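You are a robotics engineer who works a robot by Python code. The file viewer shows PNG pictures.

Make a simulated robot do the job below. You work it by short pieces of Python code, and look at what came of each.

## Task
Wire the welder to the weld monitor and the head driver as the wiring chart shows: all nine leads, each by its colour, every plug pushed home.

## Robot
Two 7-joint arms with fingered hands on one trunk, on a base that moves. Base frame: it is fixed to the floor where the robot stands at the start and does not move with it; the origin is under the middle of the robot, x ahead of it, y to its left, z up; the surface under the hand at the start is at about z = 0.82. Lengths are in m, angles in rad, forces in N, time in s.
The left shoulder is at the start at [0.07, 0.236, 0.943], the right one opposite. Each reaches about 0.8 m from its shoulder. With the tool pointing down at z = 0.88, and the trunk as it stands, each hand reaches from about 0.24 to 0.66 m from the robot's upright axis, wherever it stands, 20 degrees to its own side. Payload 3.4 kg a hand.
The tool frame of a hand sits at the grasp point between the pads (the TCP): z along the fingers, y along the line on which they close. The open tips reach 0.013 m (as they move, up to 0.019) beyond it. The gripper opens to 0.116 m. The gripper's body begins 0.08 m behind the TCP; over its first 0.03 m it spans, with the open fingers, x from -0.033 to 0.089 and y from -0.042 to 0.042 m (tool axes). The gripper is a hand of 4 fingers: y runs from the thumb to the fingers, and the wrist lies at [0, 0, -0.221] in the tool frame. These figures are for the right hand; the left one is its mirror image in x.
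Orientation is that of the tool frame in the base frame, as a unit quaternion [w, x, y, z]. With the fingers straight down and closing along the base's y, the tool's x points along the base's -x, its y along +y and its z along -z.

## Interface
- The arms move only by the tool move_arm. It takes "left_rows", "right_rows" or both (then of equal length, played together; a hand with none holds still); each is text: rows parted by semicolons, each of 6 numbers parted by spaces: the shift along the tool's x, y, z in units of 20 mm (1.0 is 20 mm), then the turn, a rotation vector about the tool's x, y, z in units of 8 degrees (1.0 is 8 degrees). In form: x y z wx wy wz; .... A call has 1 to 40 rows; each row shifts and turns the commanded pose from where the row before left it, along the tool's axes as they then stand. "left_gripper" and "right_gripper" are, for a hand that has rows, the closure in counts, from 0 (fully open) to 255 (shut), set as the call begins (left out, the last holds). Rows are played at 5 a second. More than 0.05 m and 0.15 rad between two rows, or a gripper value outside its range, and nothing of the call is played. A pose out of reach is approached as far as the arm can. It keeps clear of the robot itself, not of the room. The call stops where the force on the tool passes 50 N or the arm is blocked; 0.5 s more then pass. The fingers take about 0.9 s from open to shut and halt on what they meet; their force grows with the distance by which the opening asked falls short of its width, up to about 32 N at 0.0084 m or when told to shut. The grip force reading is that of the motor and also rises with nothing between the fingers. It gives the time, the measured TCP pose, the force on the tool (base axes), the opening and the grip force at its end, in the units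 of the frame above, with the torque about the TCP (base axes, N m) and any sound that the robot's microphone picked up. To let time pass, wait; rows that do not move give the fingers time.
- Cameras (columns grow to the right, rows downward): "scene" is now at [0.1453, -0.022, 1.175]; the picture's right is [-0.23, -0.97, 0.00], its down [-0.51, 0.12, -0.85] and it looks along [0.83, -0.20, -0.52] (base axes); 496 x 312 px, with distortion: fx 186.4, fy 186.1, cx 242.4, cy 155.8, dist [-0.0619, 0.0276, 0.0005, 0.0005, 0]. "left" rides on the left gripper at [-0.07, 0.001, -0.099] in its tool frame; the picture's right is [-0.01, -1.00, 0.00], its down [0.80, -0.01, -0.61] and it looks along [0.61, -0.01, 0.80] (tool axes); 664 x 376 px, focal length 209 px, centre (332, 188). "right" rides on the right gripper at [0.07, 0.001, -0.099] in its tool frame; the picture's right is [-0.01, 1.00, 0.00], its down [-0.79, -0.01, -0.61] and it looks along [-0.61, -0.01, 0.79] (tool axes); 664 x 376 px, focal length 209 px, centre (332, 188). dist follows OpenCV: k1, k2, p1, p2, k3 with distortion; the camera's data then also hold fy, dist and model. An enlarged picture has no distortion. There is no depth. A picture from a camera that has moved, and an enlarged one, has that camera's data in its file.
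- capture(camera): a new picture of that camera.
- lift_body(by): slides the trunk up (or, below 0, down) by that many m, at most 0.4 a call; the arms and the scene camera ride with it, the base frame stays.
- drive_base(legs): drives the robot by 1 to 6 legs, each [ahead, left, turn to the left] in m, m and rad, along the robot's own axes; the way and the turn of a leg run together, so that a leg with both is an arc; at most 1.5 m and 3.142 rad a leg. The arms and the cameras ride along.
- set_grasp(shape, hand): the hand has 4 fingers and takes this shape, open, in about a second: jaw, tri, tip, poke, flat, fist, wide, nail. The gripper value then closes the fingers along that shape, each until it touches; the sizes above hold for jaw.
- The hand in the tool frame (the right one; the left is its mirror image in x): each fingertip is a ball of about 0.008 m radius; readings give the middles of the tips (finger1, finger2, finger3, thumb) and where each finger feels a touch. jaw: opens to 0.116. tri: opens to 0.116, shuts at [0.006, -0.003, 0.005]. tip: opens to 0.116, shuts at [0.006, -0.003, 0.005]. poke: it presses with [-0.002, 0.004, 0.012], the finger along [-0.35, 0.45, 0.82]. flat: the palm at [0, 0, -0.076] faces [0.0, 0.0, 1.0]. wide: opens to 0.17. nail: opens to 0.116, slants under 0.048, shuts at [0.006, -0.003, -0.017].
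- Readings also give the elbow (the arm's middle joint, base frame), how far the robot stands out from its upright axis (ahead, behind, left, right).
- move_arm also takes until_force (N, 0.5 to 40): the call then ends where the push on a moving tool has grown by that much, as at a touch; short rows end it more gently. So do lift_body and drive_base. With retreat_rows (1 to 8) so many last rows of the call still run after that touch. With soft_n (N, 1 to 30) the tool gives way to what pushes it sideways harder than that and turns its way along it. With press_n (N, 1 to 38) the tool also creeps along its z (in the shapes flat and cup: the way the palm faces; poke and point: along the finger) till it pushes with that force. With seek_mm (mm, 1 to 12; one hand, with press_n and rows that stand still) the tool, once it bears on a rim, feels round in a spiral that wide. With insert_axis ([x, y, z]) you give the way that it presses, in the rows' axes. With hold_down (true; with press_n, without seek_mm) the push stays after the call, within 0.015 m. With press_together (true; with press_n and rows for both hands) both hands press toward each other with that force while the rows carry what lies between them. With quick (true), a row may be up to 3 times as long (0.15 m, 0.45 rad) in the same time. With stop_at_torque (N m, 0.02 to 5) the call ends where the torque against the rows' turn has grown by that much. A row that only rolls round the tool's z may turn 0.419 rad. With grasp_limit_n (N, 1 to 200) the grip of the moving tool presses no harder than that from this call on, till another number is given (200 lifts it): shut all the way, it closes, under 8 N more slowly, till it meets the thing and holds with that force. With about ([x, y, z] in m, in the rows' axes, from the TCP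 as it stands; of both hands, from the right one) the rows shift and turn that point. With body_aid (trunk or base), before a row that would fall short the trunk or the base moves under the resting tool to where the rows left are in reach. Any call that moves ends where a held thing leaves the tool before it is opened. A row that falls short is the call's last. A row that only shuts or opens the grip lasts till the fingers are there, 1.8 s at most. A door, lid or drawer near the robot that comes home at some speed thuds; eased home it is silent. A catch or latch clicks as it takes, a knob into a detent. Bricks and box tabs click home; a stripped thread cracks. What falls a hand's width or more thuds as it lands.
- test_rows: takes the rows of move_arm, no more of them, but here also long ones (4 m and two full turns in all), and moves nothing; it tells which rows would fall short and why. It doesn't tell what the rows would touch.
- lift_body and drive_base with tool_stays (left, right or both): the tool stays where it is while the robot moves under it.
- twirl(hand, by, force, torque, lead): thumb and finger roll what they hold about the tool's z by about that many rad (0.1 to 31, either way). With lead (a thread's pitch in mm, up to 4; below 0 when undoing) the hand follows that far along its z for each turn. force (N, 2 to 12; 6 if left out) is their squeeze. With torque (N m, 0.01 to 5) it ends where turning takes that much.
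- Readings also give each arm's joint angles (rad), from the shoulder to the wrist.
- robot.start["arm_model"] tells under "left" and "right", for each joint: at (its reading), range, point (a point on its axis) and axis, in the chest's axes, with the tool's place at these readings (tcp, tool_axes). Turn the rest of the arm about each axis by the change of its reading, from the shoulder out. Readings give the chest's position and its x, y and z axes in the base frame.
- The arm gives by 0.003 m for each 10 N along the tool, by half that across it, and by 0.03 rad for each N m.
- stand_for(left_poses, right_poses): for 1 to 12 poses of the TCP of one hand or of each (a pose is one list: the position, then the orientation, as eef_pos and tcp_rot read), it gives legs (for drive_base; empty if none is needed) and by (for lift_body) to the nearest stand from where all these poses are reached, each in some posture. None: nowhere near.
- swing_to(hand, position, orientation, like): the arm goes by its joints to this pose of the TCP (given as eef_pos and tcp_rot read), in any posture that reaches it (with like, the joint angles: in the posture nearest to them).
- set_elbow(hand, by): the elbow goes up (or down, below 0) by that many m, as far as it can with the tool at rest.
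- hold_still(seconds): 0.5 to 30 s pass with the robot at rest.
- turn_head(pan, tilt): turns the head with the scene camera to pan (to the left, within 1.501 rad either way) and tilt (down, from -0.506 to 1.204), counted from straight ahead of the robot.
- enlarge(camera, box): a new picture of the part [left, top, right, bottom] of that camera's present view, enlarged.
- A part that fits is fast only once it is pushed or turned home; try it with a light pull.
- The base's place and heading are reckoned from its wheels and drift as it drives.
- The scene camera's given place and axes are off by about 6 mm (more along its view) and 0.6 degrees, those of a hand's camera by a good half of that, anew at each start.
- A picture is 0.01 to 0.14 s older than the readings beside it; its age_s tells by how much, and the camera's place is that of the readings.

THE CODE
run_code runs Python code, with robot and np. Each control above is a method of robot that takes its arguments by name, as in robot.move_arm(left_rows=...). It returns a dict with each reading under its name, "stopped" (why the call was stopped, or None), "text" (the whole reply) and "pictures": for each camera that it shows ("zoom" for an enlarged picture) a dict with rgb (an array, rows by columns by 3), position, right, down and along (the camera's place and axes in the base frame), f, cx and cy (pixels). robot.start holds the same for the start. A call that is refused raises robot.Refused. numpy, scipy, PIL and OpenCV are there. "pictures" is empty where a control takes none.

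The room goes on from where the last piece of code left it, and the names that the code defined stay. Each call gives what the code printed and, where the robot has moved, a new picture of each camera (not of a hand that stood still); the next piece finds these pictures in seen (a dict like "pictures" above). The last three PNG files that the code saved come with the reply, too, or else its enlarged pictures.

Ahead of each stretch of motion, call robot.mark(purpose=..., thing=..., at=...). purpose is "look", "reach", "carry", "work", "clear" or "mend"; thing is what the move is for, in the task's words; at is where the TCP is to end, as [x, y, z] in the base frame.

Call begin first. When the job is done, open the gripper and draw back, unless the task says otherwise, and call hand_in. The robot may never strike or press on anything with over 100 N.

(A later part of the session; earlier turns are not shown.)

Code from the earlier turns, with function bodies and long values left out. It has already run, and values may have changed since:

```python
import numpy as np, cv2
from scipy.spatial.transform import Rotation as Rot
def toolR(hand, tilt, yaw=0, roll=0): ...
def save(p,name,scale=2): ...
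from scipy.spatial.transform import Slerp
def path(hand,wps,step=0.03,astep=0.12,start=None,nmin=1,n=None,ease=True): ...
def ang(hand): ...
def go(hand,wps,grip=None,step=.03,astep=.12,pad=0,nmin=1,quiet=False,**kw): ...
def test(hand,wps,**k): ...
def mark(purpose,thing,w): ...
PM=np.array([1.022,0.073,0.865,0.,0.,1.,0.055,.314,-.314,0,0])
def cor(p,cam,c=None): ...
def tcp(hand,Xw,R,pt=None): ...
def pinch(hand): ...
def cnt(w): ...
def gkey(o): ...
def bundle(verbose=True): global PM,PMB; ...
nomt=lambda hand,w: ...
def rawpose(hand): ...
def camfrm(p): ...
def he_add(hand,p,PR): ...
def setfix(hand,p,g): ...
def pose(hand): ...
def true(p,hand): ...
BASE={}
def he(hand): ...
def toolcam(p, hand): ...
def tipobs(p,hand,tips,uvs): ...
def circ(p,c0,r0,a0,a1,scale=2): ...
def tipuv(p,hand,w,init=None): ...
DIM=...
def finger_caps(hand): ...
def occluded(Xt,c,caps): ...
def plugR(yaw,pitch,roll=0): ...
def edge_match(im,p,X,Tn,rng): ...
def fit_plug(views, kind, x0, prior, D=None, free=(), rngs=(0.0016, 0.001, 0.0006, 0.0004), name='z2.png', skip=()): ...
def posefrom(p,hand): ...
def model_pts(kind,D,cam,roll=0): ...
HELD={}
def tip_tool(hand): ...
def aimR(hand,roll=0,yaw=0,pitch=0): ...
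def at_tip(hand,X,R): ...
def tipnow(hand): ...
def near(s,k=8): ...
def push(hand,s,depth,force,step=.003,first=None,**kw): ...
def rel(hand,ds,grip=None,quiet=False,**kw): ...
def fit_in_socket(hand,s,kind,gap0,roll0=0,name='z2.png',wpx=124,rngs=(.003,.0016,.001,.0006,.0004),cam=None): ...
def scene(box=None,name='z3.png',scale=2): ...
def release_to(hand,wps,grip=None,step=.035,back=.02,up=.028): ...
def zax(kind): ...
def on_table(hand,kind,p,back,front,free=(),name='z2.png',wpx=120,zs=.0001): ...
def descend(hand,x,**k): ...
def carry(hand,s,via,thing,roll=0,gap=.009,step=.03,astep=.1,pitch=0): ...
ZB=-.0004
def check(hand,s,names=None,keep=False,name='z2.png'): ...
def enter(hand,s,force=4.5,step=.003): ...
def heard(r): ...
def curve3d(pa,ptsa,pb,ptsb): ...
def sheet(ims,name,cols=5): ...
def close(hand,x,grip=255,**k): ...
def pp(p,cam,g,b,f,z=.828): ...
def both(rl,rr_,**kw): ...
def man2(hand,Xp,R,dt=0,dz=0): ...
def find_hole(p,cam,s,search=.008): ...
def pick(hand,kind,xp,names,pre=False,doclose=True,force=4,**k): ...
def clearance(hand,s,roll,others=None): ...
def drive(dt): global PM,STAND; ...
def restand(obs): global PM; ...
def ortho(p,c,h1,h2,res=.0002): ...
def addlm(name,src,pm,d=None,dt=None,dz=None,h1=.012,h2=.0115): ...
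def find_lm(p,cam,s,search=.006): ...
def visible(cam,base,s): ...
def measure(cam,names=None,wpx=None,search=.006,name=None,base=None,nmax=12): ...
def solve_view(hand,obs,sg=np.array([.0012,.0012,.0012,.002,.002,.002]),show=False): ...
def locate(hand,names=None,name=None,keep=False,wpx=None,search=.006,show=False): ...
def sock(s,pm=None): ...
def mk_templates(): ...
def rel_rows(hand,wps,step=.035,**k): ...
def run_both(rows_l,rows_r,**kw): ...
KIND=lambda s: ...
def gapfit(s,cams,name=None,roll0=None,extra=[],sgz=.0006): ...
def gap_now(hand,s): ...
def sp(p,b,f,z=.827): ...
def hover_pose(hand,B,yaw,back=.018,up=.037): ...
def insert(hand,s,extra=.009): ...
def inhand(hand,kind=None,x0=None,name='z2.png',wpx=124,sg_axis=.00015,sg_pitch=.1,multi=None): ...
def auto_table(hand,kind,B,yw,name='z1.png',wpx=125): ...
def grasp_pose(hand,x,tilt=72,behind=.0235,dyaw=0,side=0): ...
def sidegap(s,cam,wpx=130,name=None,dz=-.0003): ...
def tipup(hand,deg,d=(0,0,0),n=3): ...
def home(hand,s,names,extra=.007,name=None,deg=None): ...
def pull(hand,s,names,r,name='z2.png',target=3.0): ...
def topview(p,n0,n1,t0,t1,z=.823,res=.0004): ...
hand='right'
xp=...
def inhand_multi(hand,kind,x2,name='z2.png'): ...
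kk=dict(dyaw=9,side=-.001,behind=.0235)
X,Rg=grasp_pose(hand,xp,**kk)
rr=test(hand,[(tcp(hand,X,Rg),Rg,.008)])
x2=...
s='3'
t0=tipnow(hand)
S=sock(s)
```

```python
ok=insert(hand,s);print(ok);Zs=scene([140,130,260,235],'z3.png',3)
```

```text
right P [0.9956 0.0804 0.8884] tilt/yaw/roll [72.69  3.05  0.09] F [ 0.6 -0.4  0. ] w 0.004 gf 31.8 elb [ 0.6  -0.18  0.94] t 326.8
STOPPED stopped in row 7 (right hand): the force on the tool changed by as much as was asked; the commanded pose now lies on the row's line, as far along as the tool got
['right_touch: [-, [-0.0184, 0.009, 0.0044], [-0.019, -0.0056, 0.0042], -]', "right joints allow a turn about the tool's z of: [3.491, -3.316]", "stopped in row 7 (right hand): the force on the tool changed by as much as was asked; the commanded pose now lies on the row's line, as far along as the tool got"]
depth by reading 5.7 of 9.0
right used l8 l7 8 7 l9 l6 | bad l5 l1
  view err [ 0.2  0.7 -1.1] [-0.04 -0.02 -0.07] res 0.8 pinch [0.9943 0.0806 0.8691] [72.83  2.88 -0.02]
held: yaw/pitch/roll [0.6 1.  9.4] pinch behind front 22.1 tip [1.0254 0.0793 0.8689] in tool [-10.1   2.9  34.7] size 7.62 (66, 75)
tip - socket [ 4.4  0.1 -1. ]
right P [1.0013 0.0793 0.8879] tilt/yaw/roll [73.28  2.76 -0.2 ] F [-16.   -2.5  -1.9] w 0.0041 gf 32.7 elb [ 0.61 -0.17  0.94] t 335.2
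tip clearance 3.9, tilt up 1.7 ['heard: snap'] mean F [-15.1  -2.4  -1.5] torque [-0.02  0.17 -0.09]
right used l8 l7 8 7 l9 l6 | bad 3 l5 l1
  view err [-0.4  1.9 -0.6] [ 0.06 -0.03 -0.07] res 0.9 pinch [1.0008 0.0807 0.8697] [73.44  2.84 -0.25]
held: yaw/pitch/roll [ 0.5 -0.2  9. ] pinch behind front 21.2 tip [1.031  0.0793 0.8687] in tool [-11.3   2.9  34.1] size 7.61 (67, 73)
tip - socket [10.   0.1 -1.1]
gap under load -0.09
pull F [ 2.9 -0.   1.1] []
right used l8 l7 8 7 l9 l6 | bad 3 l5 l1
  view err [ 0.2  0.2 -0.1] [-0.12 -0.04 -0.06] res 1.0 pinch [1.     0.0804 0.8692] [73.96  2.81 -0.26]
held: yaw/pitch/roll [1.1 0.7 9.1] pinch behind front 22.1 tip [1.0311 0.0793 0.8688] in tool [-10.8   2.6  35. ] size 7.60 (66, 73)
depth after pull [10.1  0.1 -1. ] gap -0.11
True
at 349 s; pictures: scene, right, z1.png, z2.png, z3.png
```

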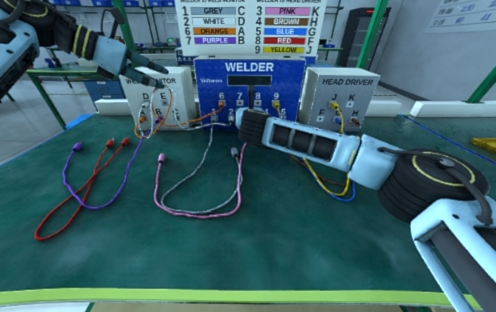

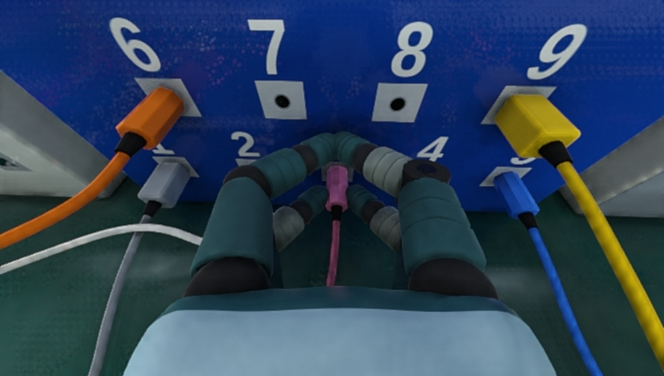

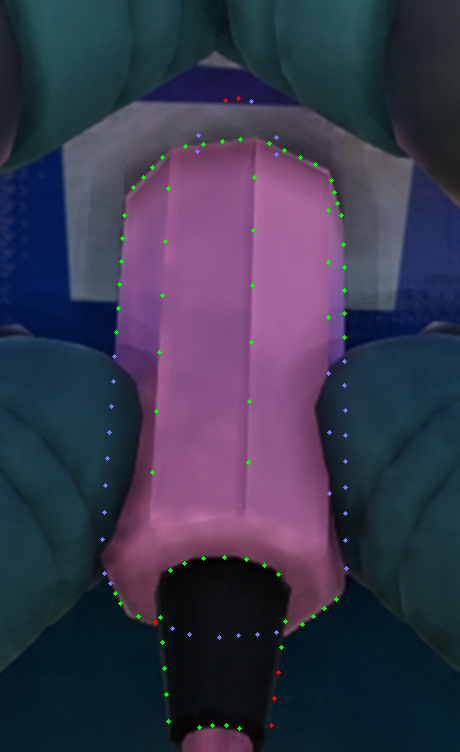

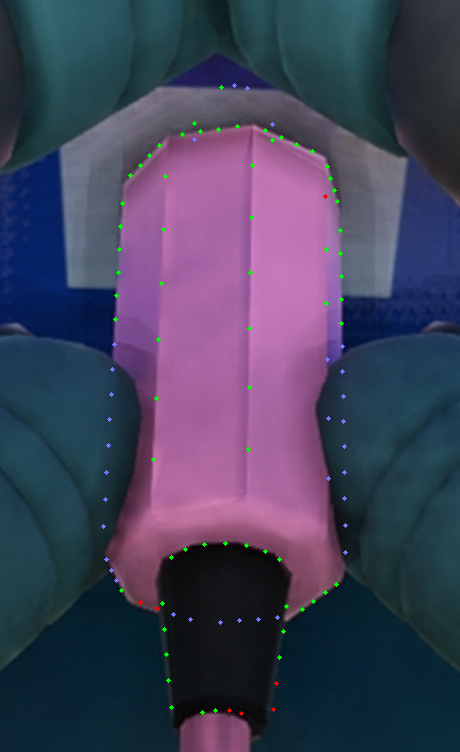

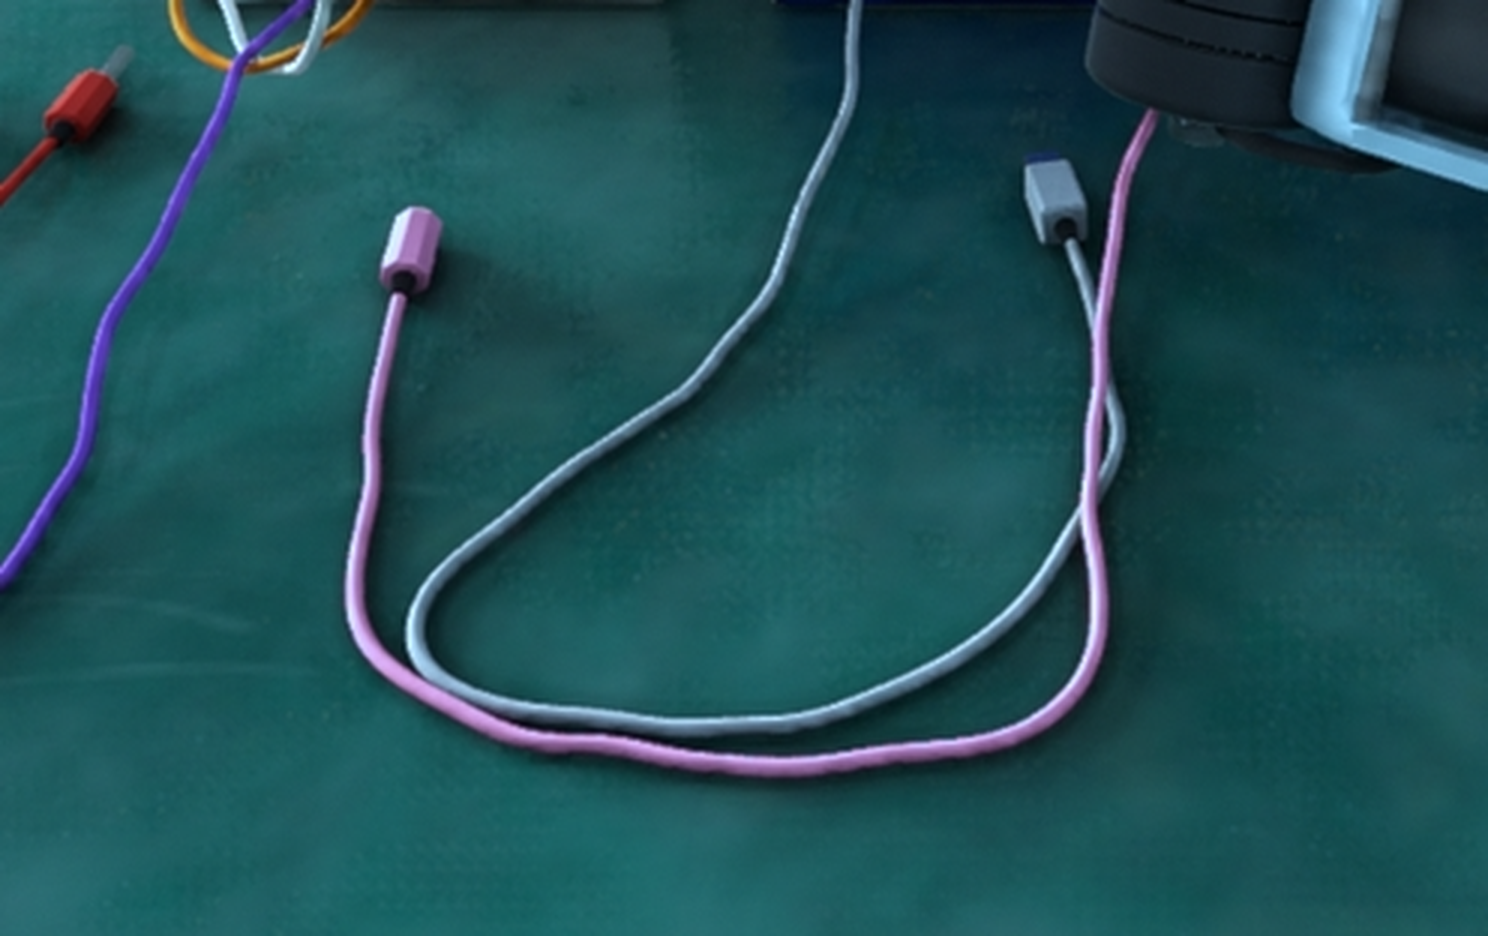

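```python
k=2/3;B,yw=sp(cor(Zs,'scene'),(406*k,274*k),(418*k,226*k));print(B,yw)
P,R=hover_pose(hand,B,26,back=.018,up=.042);X=np.array([B[0]+.006,B[1]+.002,.828])
R1=toolR(hand,72,10)
wps=[(np.array([.885,.115,.925]),R1),(P+[0,-.07,.025],R),(P,R,.02)]
print(man2(hand,X,toolR(hand,72,23)))
rr=test(hand,wps+[(tcp(hand,X,toolR(hand,72,23)),toolR(hand,72,23),.01)])
if 'every row' in rr['text']:
    mark('reach','pink lead, second plug',P)
    r=release_to(hand,wps);locate(hand)
    xp,q=auto_table(hand,'bar',B,yw);save(BASE[hand],'z2.png',2)
```

```text
[0.8206 0.3262 0.827 ] 12.986960153743956
-20:z0.86/m-0.11 -10:z0.88/m-0.01 0:z0.91/m0.10 10:z0.93/m0.18 20:z0.96/m0.16 30:z0.98/m0.14 40:z1.00/m0.10 50:z1.02/m0.05
19 rows: every row is in reach
right fingertips at the last pose, as now bent (base frame): [[0.895, 0.052, 0.866], [0.884, 0.042, 0.829], [0.882, 0.065, 0.829], [0.893, 0.061, 0.865]]
right P [0.8021 0.3169 0.8893] tilt/yaw/roll [72.08 26.26  0.3 ] F [-0.  -0.5 -0.1] w 0.0271 gf 0.1 elb [ 0.6  -0.08  0.96] t 355.6
["right joints allow a turn about the tool's z of: [3.316, -2.269]"]
[1.792, -0.126, -1.583, 1.48, -2.592, 1.171, -0.106]
right used l1 lA | bad lC C lB l2
  view err [-0.8  0.2  0.8] [ 0.02 -0.02  0.02] res 0.2 pinch [0.8009 0.3174 0.8704] [72.24 26.22  0.39]
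plug front [0.848  0.3323 0.827 ] yaw/pitch/roll [12.2  0.  -2.9] (90, 100)
at 360 s; pictures: scene, right, z1.png, z2.png
```

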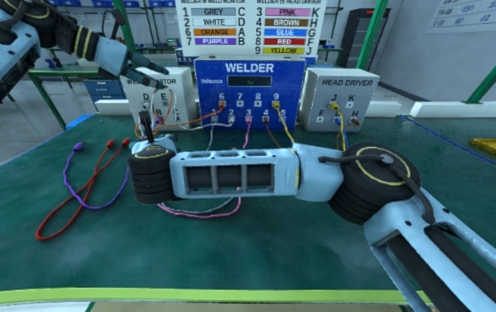

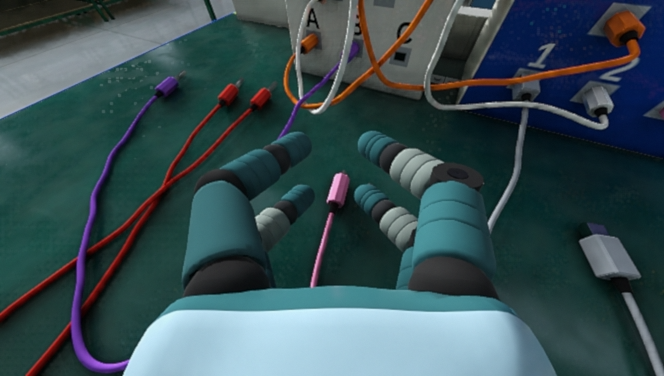

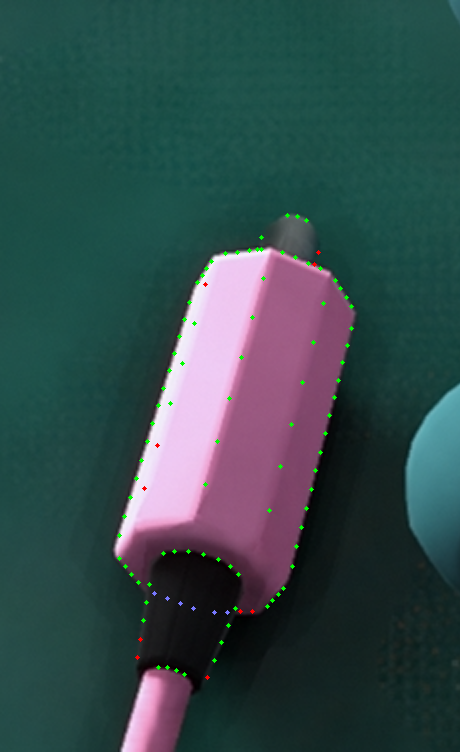

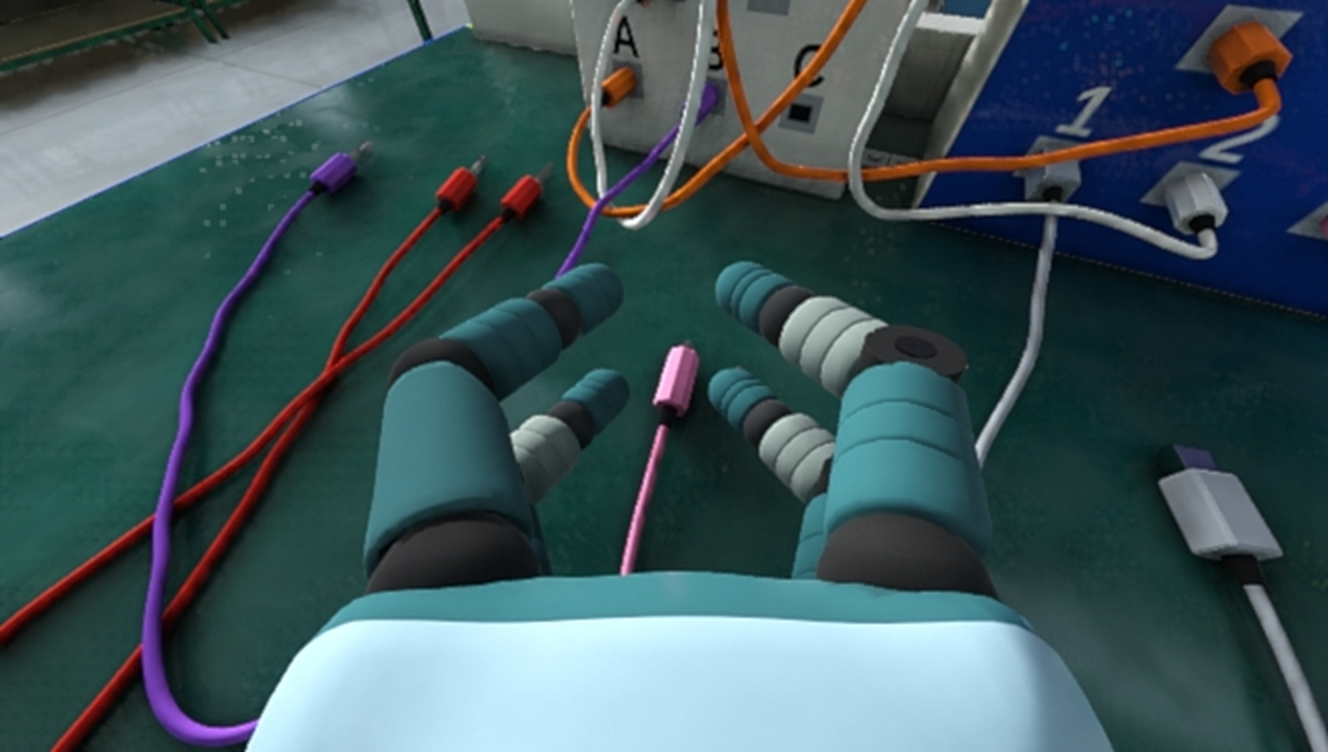

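```python
kk=dict(dyaw=8,side=0,behind=.0237)
X,Rg=grasp_pose(hand,xp,**kk);rr=test(hand,[(tcp(hand,X,Rg),Rg,.008)])
if 'every row' in rr['text']:
    mark('reach','pink lead, second plug',tcp(hand,X,Rg))
    x2=pick(hand,'bar',xp,None,doclose=False,**kk);e=pinch(hand)-grasp_pose(hand,x2,**kk)[0]
    if np.linalg.norm(e)<.003 and np.linalg.norm(x2[:3]-xp[:3])<.003:
        r=close(hand,x2,**kk);locate(hand);inhand_multi(hand,'bar',x2)
    save(BASE[hand],'z3.png',2)
```

```text
8 rows: every row is in reach
right fingertips at the last pose, as now bent (base frame): [[0.898, 0.034, 0.864], [0.886, 0.033, 0.827], [0.884, 0.075, 0.828], [0.895, 0.076, 0.863]]
right P [0.825  0.327  0.8465] tilt/yaw/roll [72.02 20.55  0.06] F [-0.2  0.2  0.5] w 0.0271 gf 0.2 elb [ 0.59 -0.05  0.94] t 364.7
["right joints allow a turn about the tool's z of: [3.142, -1.571]"]
right used  | bad C
  view err [0. 0. 0.] [0. 0. 0.] res 0.0 pinch [0.8248 0.3261 0.8277] [72.05 20.45  0.01]
pinch error [-0.  -1.1 -0.3] [1.723, -0.246, -1.66, 1.299, -2.663, 1.182, -0.04]
plug moved [-0.5 -1.   0.1] -0.0 (97, 100)
NOT CLOSED [ 0.0004 -0.0001 -0.0003]
right P [0.825  0.327  0.8462] tilt/yaw/roll [72.02 20.55  0.06] F [ 0.  -0.7  1.1] w 0.0054 gf 31.8 elb [ 0.59 -0.05  0.94] t 370.0
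['right_touch: [-, [-0.0173, 0.0063, 0.0036], [-0.0196, -0.0081, 0.0036], -]'] [[0.0192, 0.0035, 0.0038], [-0.0189, 0.0109, 0.0038], [-0.0189, -0.013, 0.0028], [0.0185, -0.0046, 0.0024]]
right used  | bad C
  view err [0. 0. 0.] [0. 0. 0.] res 0.0 pinch [0.8248 0.3262 0.8276] [72.05 20.44  0.01]
held: yaw/pitch/roll [16.7 -0.3 -5.8] pinch behind front 22.0 tip [0.8542 0.336  0.827 ] in tool [-9.9  1.1 34.7] size 7.60 (70, 74)
at 378 s; pictures: scene, right, z1.png, z2.png, z3.png
```

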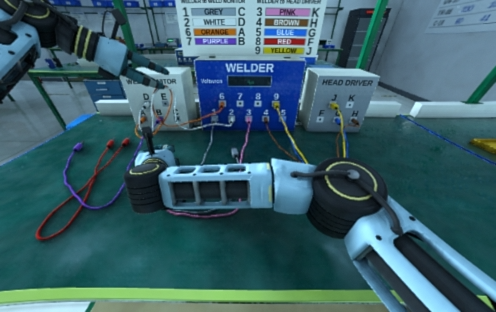

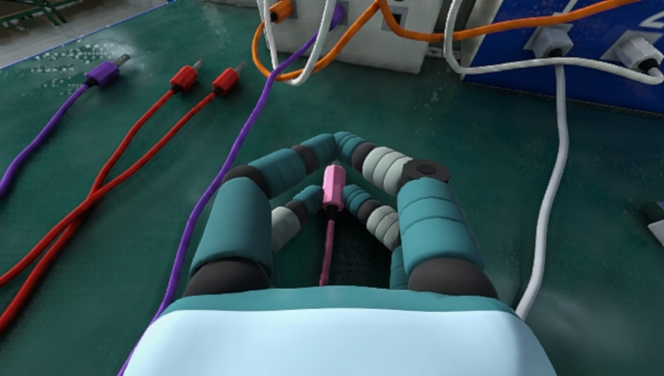

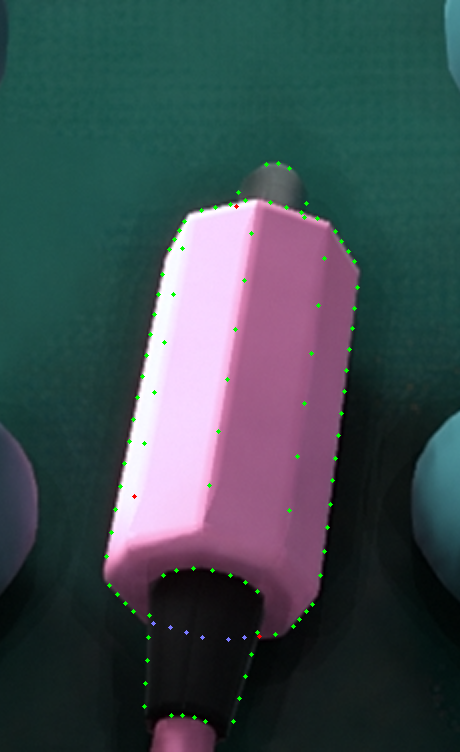

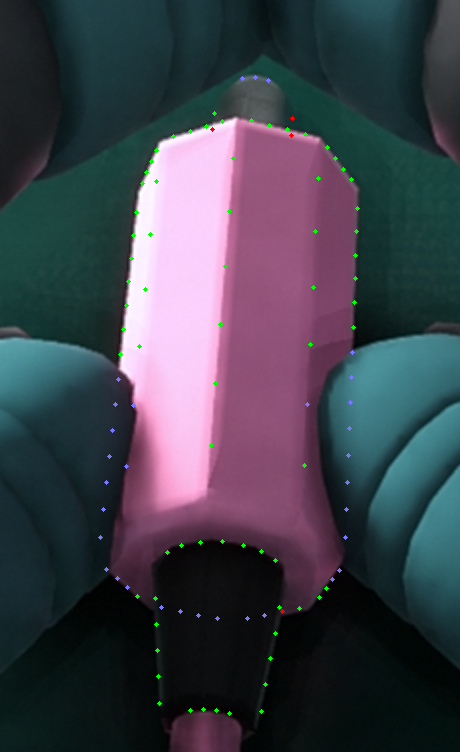

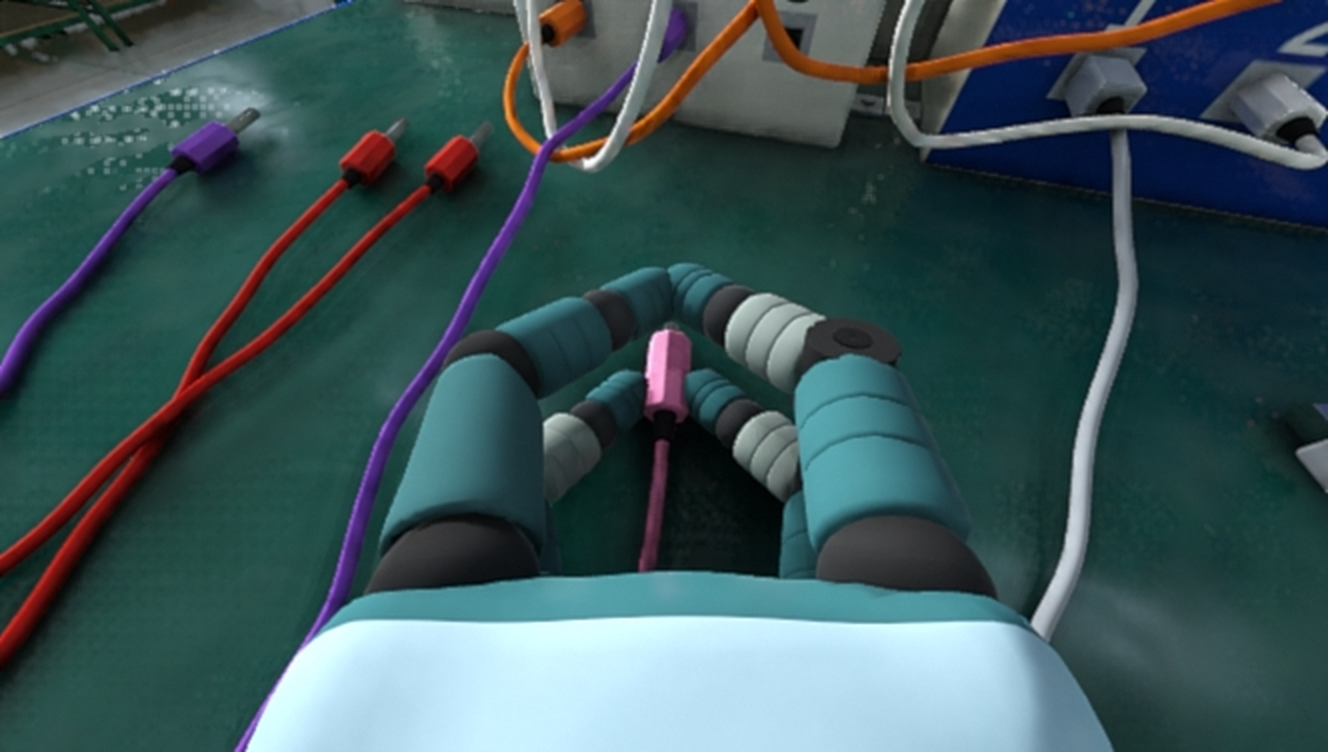

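```python
def carry_wps(hand,s,via,roll=0,gap=.009,step=.03,pitch=0):
    Ri=aimR(hand,roll,pitch=pitch);S=sock(s)+[0,0,ZB];R0_=pose(hand)[1];wps=[];n=len(via);sl=Slerp([0,1],Rot.from_matrix(np.array([R0_,Ri])))
    pts=[tipnow(hand)]+[np.asarray(v[:3],float) for v in via]+[S-[gap,0,0]];cum=np.r_[0,np.cumsum(np.linalg.norm(np.diff(pts,axis=0),axis=1))]
    for i in range(1,len(pts)):
        f=np.clip((cum[i]-cum[1])/max(cum[-2]-cum[1],1e-6),0,1) if n>1 else (0 if i==1 else 1)
        R=sl([f]).as_matrix()[0];wps.append((at_tip(hand,pts[i],R),R,.013 if i==1 else .016 if i==len(pts)-1 else step))
    return wps
s='K';print(clearance(hand,s,0));t0=tipnow(hand);S=sock(s)
wr=carry_wps(hand,s,[t0+[-.003,-.004,.025],[.83,.26,.915],[.82,.17,.98],[.85,.03,1.005],[.92,-.15,.995],[.975,-.255,.945],S+[-.024,0,.002]])
rr_=path(hand,wr,astep=.1)
R1=toolR('left',52,-70);RL=toolR('left',48,-76)
wl=[(tcp('left',[.81,.297,.955],R1),R1,.022),(tcp('left',[.762,.291,.872],RL),RL,.02),(tcp('left',[.751,.291,.8335],RL),RL,.011)]
rl=path('left',wl);n=len(rr_);print(n,len(rl));rl=[np.zeros(6)]*max(10,n-len(rl))+rl
print(robot.test_rows(**both(rl,rr_))['text'])
```

```text
{'G': np.float64(42.2), 'H': np.float64(41.7), 'J': np.float64(14.5)}
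28 15
every row is in reach
left fingertips at the last pose, as now bent (base frame): [[0.809, 0.016, 0.861], [0.812, 0.041, 0.833], [0.797, 0.042, 0.833], [0.801, 0.017, 0.862]]
right fingertips at the last pose, as now bent (base frame): [[0.86, -0.564, 0.962], [0.847, -0.568, 0.926], [0.852, -0.545, 0.926], [0.86, -0.555, 0.962]]
at 380 s; pictures: scene
```

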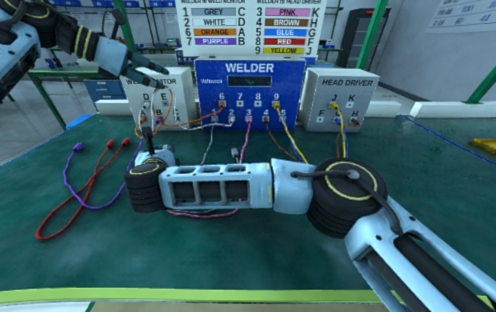

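```python
mark('carry','pink lead to socket K, and the held-up cords back onto the table',wr[-1][0])
r=run_both(rl,rr_)
check(hand,s,keep=True);save(BASE[hand],'z3.png',2);Zs=scene([125,95,300,240],'z1.png',3)
```

```text
left P [0.7536 0.2826 0.8505] tilt/yaw/roll [ 47.8  -75.92  -0.08] F [ 0.6 -1.3  0.9] w 0.0 gf 31.9 elb [0.45 0.57 0.92] t 388.3
right P [ 0.9832 -0.2669  0.946 ] tilt/yaw/roll [72.06  3.88 -0.03] F [-0.2 -0.1 -0.7] w 0.0054 gf 31.7 elb [ 0.49 -0.37  0.92] t 388.3
['right_touch: [-, [-0.0175, 0.0058, 0.004], [-0.0191, -0.0083, 0.0034], -]', "left joints allow a turn about the tool's z of: [0.698, -5.585]", "right joints allow a turn about the tool's z of: [4.887, -2.094]"]
[1.681, 1.204, -1.391, 1.759, -0.899, 1.229, -2.363] [1.695, 1.061, -1.379, 1.45, -2.063, 0.702, -1.052]
right used H4 H3 H2 H1 lJ l5 | bad l4
  view err [-2.   1.4 -1.1] [-0.07 -0.08 -0.17] res 0.9 pinch [ 0.9815 -0.2658  0.9257] [72.25  3.88 -0.11]
held: yaw/pitch/roll [ 2.3  1.2 -7.4] pinch behind front 22.4 tip [ 1.0128 -0.2637  0.926 ] in tool [-9.2  0.  34.8] size 7.55 (69, 72)
tip - socket [-10.6   2.    1.4]
at 395 s; pictures: scene, right, left, z2.png, z3.png, z1.png
```

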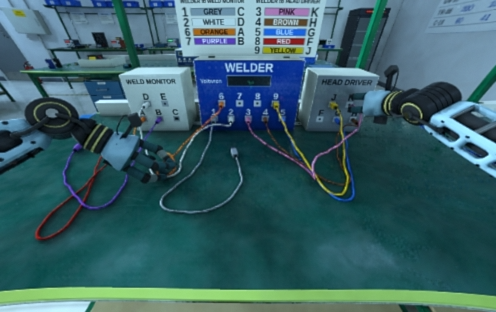

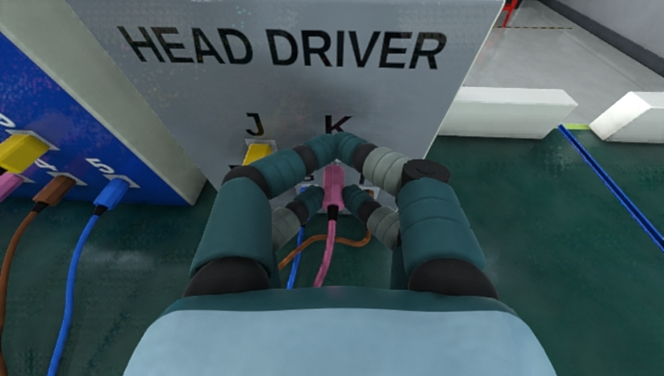

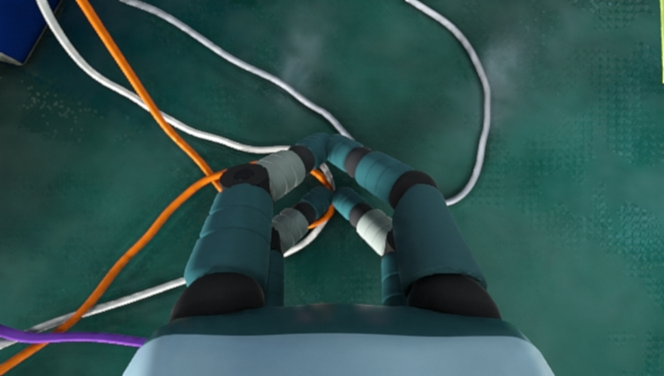

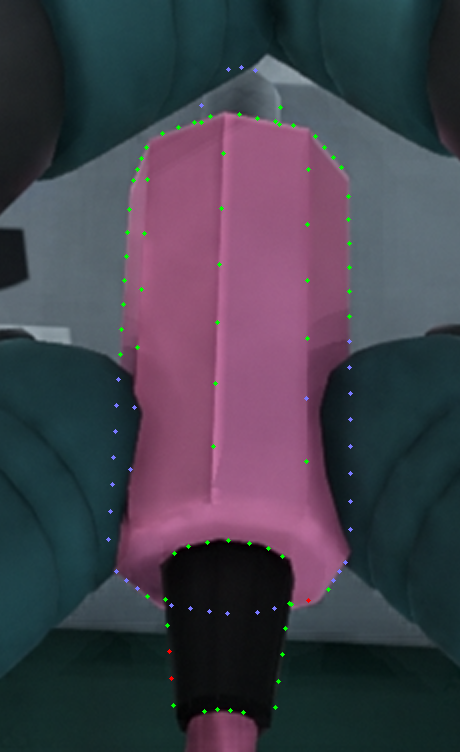

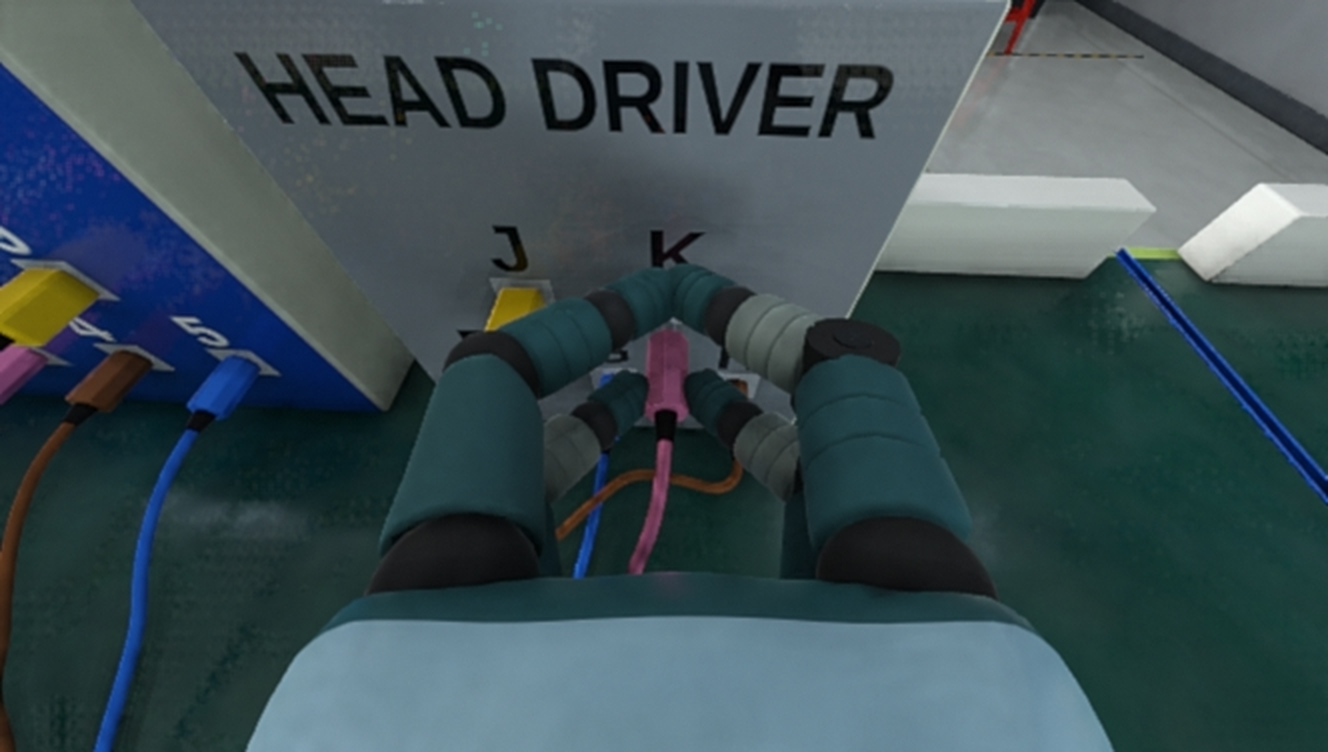

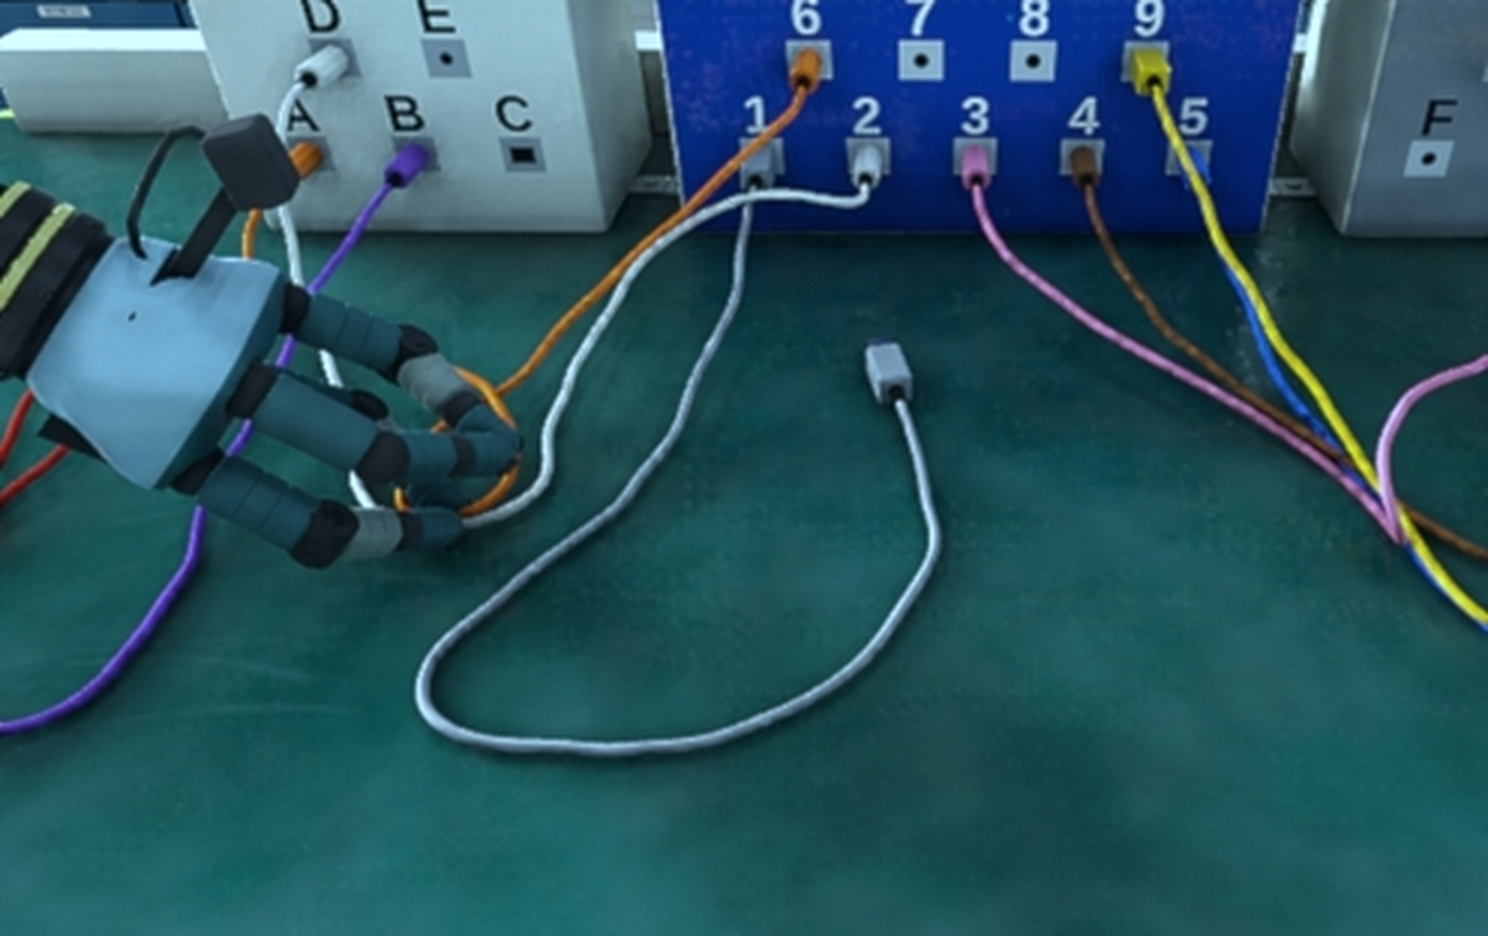

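```python
def enter(hand,s,force=4.5,step=.003):
    P,R=pose(hand);S=sock(s)+[0,0,ZB];d=S-tipnow(hand);pl=DIM[HELD[hand]['kind']]['pl']
    a=R@HELD[hand]['a'];b=plugR(np.radians(PM[3]),0)[:,0];w=np.cross(a,b)
    R2=Rot.from_rotvec(w*(1 if np.linalg.norm(w)>.02 else 0)).as_matrix()@R
    A=at_tip(hand,S-[min(.005,d[0]-.001),0,0],R2);E=at_tip(hand,S+[pl,0,0],R2)
    mark('work','plug into socket '+s,E);p0,q0=rawpose(hand);r0=p0+q0@tip_tool(hand)
    r=go(hand,[(A,R2),(E,R2)],step=step,astep=.025,until_force=force,quiet=True)
    p1,q1=rawpose(hand);dep=(p1+q1@tip_tool(hand)-r0)[0]-d[0];print('depth by reading %.1f of %.1f'%(dep*1000,pl*1000));return dep
ok=insert(hand,s);print(ok)
```

```text
right P [ 0.9989 -0.2673  0.9443] tilt/yaw/roll [71.    2.18  0.06] F [-0.2 -1.1 -0.3] w 0.0054 gf 31.6 elb [ 0.51 -0.36  0.92] t 398.0
STOPPED stopped in row 8 (right hand): the force on the tool changed by as much as was asked; the commanded pose now lies on the row's line, as far along as the tool got
['right_touch: [-, [-0.018, 0.0059, 0.005], [-0.0191, -0.0075, 0.004], -]', "right joints allow a turn about the tool's z of: [4.712, -2.094]", "stopped in row 8 (right hand): the force on the tool changed by as much as was asked; the commanded pose now lies on the row's line, as far along as the tool got"]
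depth by reading 4.8 of 9.0
right used H3 H4 H2 H1 l5 | bad 
  view err [-1.7  0.9 -0.9] [-0.07 -0.12 -0.17] res 0.9 pinch [ 0.9962 -0.2664  0.9241] [71.24  1.9  -0.03]
held: yaw/pitch/roll [-0.7  0.2 -7.3] pinch behind front 22.3 tip [ 1.0275 -0.2658  0.9238] in tool [-9.2  0.5 34.7] size 7.58 (68, 69)
tip - socket [ 4.1 -0.1 -0.9]
right P [ 1.0031 -0.2679  0.9433] tilt/yaw/roll [73.42  2.01 -0.04] F [-19.1  -1.1  -2.1] w 0.0057 gf 31.4 elb [ 0.51 -0.36  0.92] t 404.2
tip clearance 3.0, tilt up 3.1 ['heard: snap'] mean F [-18.4  -1.3  -1.9] torque [-0.03  0.33 -0.02]
right used H3 H4 H2 H1 l5 | bad K
  view err [-2.4 -0.1 -1. ] [-0.12 -0.09 -0.09] res 1.0 pinch [ 1.0033 -0.267   0.9243] [73.66  1.83 -0.17]
held: yaw/pitch/roll [ 0.4 -0.3 -7.8] pinch behind front 21.1 tip [ 1.0334 -0.2658  0.9238] in tool [-11.1  -0.2  34.1] size 7.58 (68, 70)
tip - socket [10.  -0.  -0.9]
gap under load -0.31
pull F [ 2.4 -2.3  1. ] []
right used H3 H4 H2 H1 l5 | bad K
  view err [-1.6  0.3 -0.7] [-0.04 -0.13 -0.16] res 1.1 pinch [ 1.0018 -0.2666  0.9236] [74.29  1.81 -0.17]
held: yaw/pitch/roll [-0.2  1.4 -7.5] pinch behind front 22.4 tip [ 1.0332 -0.2659  0.9239] in tool [-10.2   0.3  35.1] size 7.57 (67, 68)
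depth after pull [ 9.8 -0.1 -0.7] gap 0.01
True
at 415 s; pictures: scene, right, z1.png, z2.png
```

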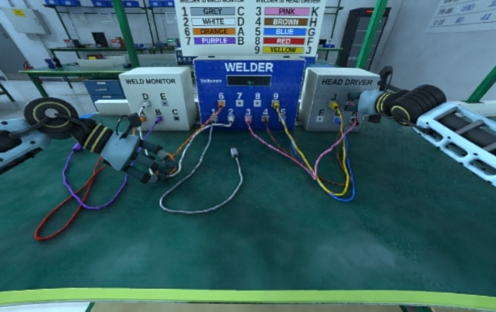

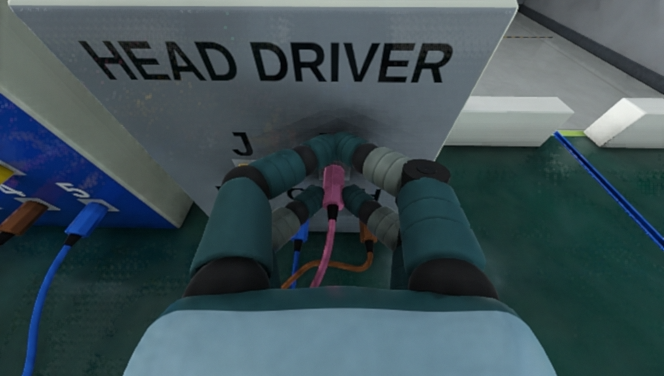

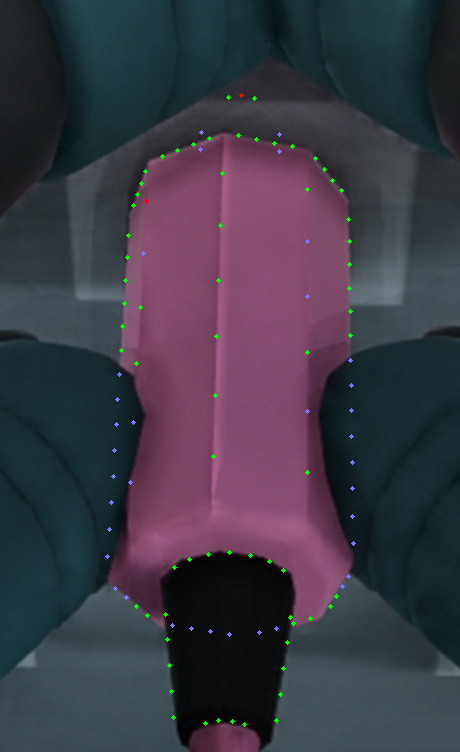

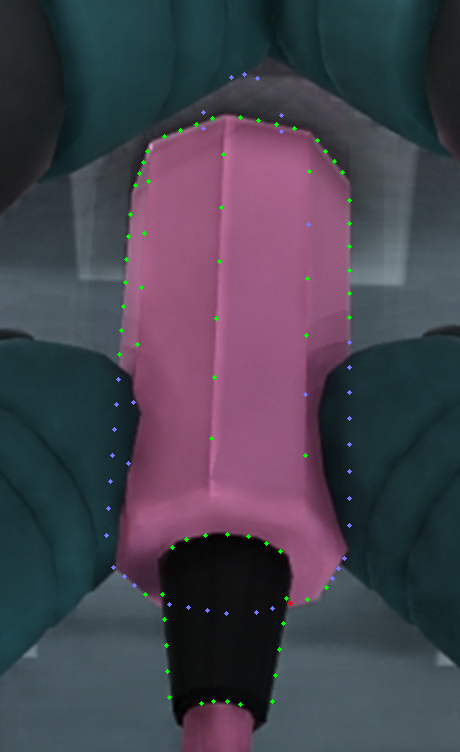

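```python
k=2/3;B,yw=sp(cor(Zs,'scene'),(895*k,388*k),(879*k,357*k));print(B,yw)
P,R=hover_pose('left',B,yw-5,back=.018,up=.045);Pl,Rl=pose('left')
Ra=toolR('left',54,-62);Rb=toolR('left',66,-18)
rl=[np.zeros(6)]*2+path('left',[(Pl+[0,.004,.035],Rl,.016),(tcp('left',[.775,.26,.905],Ra),Ra),(tcp('left',[.815,.165,.905],Rb),Rb),(P,R,.02)],astep=.12)
P0,R0=pose('right');RR=toolR('right',68,8);PR=tcp('right',[.85,-.33,1.0],RR)
rr_=rel_rows('right',[(P0+[-.02,0,.028],R0,.018),(PR,RR,.025)])
X,Rg=grasp_pose('left',np.r_[B+plugR(np.radians(yw),0)[:,0]*.03,np.radians(yw),0,0],dyaw=-5);print(man2('left',X,Rg))
print(len(rl),len(rr_));print(robot.test_rows(**both(rl+path('left',[(tcp('left',X,Rg),Rg)],start=(P,R)),rr_))['text'])
```

```text
[0.8533 0.1175 0.827 ] 18.74008587061638
-20:z0.84/m-0.22 -10:z0.87/m-0.08 0:z0.91/m0.06 10:z0.94/m0.20 20:z0.98/m0.32 30:z1.01/m0.44 40:z1.04/m0.49 50:z1.06/m0.38
19 12
every row is in reach
left fingertips at the last pose, as now bent (base frame): [[0.866, -0.147, 0.864], [0.854, -0.145, 0.828], [0.853, -0.16, 0.828], [0.864, -0.155, 0.865]]
right fingertips at the last pose, as now bent (base frame): [[0.716, -0.585, 1.036], [0.701, -0.589, 1.001], [0.704, -0.565, 1.001], [0.716, -0.577, 1.036]]
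at 417 s; pictures: scene
```

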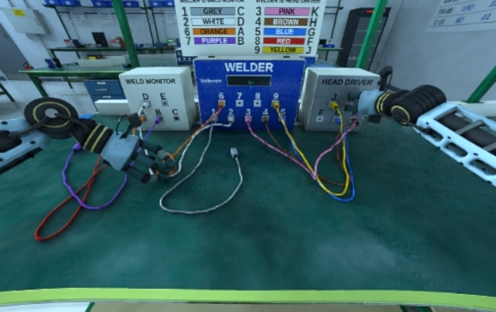

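```python
mark('reach','grey lead, second plug',P)
r=run_both(rl,rr_,left_gripper=cnt(.027),right_gripper=cnt(.026));HELD.pop('right',None)
hand='left';locate(hand);xp,q=auto_table(hand,'usb',B,yw);save(BASE[hand],'z2.png',2)
locate('right');ims=[sidegap(k,'right') for k in 'KHGJ']+[sidegap(k,'left') for k in '1236'];sheet([i for i in ims if i is not None],'z3.png',4)
```

```text
left P [0.8359 0.112  0.8924] tilt/yaw/roll [72.09 13.84 -0.02] F [-0.8  1.1  0. ] w 0.0277 gf 0.1 elb [0.58 0.36 0.99] t 422.1
right P [ 0.8521 -0.3312  1.0192] tilt/yaw/roll [68.08  8.43  0.03] F [ 0.1 -0.7  0.6] w 0.0267 gf 0.0 elb [ 0.4  -0.41  0.92] t 422.1
["left joints allow a turn about the tool's z of: [3.491, -3.142]", "right joints allow a turn about the tool's z of: [4.363, -1.571]"]
[1.936, 0.236, -1.714, 1.81, -2.471, 1.702, 0.185] [1.822, 1.408, -1.194, 1.681, -1.648, 1.012, -1.393]
left used 7 8 l3 l2 l4 lC C lB lA | bad l1 l5
  view err [ 0.6  0.1 -0.1] [-0.04  0.01 -0.24] res 0.9 pinch [0.8352 0.1127 0.8727] [72.09 13.76 -0.02]
plug front [0.8794 0.1251 0.8269] yaw/pitch/roll [15.2  0.   2.5] (95, 101)
right used H4 H3 H2 lK H1 lJ lH lG Q4 l9 l5 Q2 | bad lF F
  view err [-1.2  0.1 -0.3] [-0.03 -0.09 -0.07] res 0.8 pinch [ 0.8486 -0.3302  1.0006] [68.18  8.36  0.04]
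K right gap -0.20 off [0.4 0. ] y/p/r [ 0.5 -0.1 -0.8] size 7.61 (74, 90)
H right gap -0.23 off [-0.1 -0. ] y/p/r [  1.4  -0.4 -34.8] size 7.34 (84, 95)
G right gap 0.50 off [0. 0.] y/p/r [0. 0. 0.] size 7.60 (0, 0)
J right gap 0.09 off [-0. -0.] y/p/r [0.3 0.4 2.2] size 7.35 (65, 83)
1 left gap 0.81 off [-0.1 -0.1] y/p/r [1.3 1.  0.1] size 7.21 (61, 84)
2 left gap -0.69 off [0. 0.] y/p/r [ 0.5 -0.2 -3.4] size 7.57 (84, 92)
3 left gap -0.73 off [0. 0.] y/p/r [0.8 0.6 9. ] size 7.54 (96, 96)
6 left gap 1.36 off [0. 0.] y/p/r [0.3 0.8 0. ] size 7.53 (72, 77)
at 422 s; pictures: scene, right, left, z1.png, z2.png, z3.png
```

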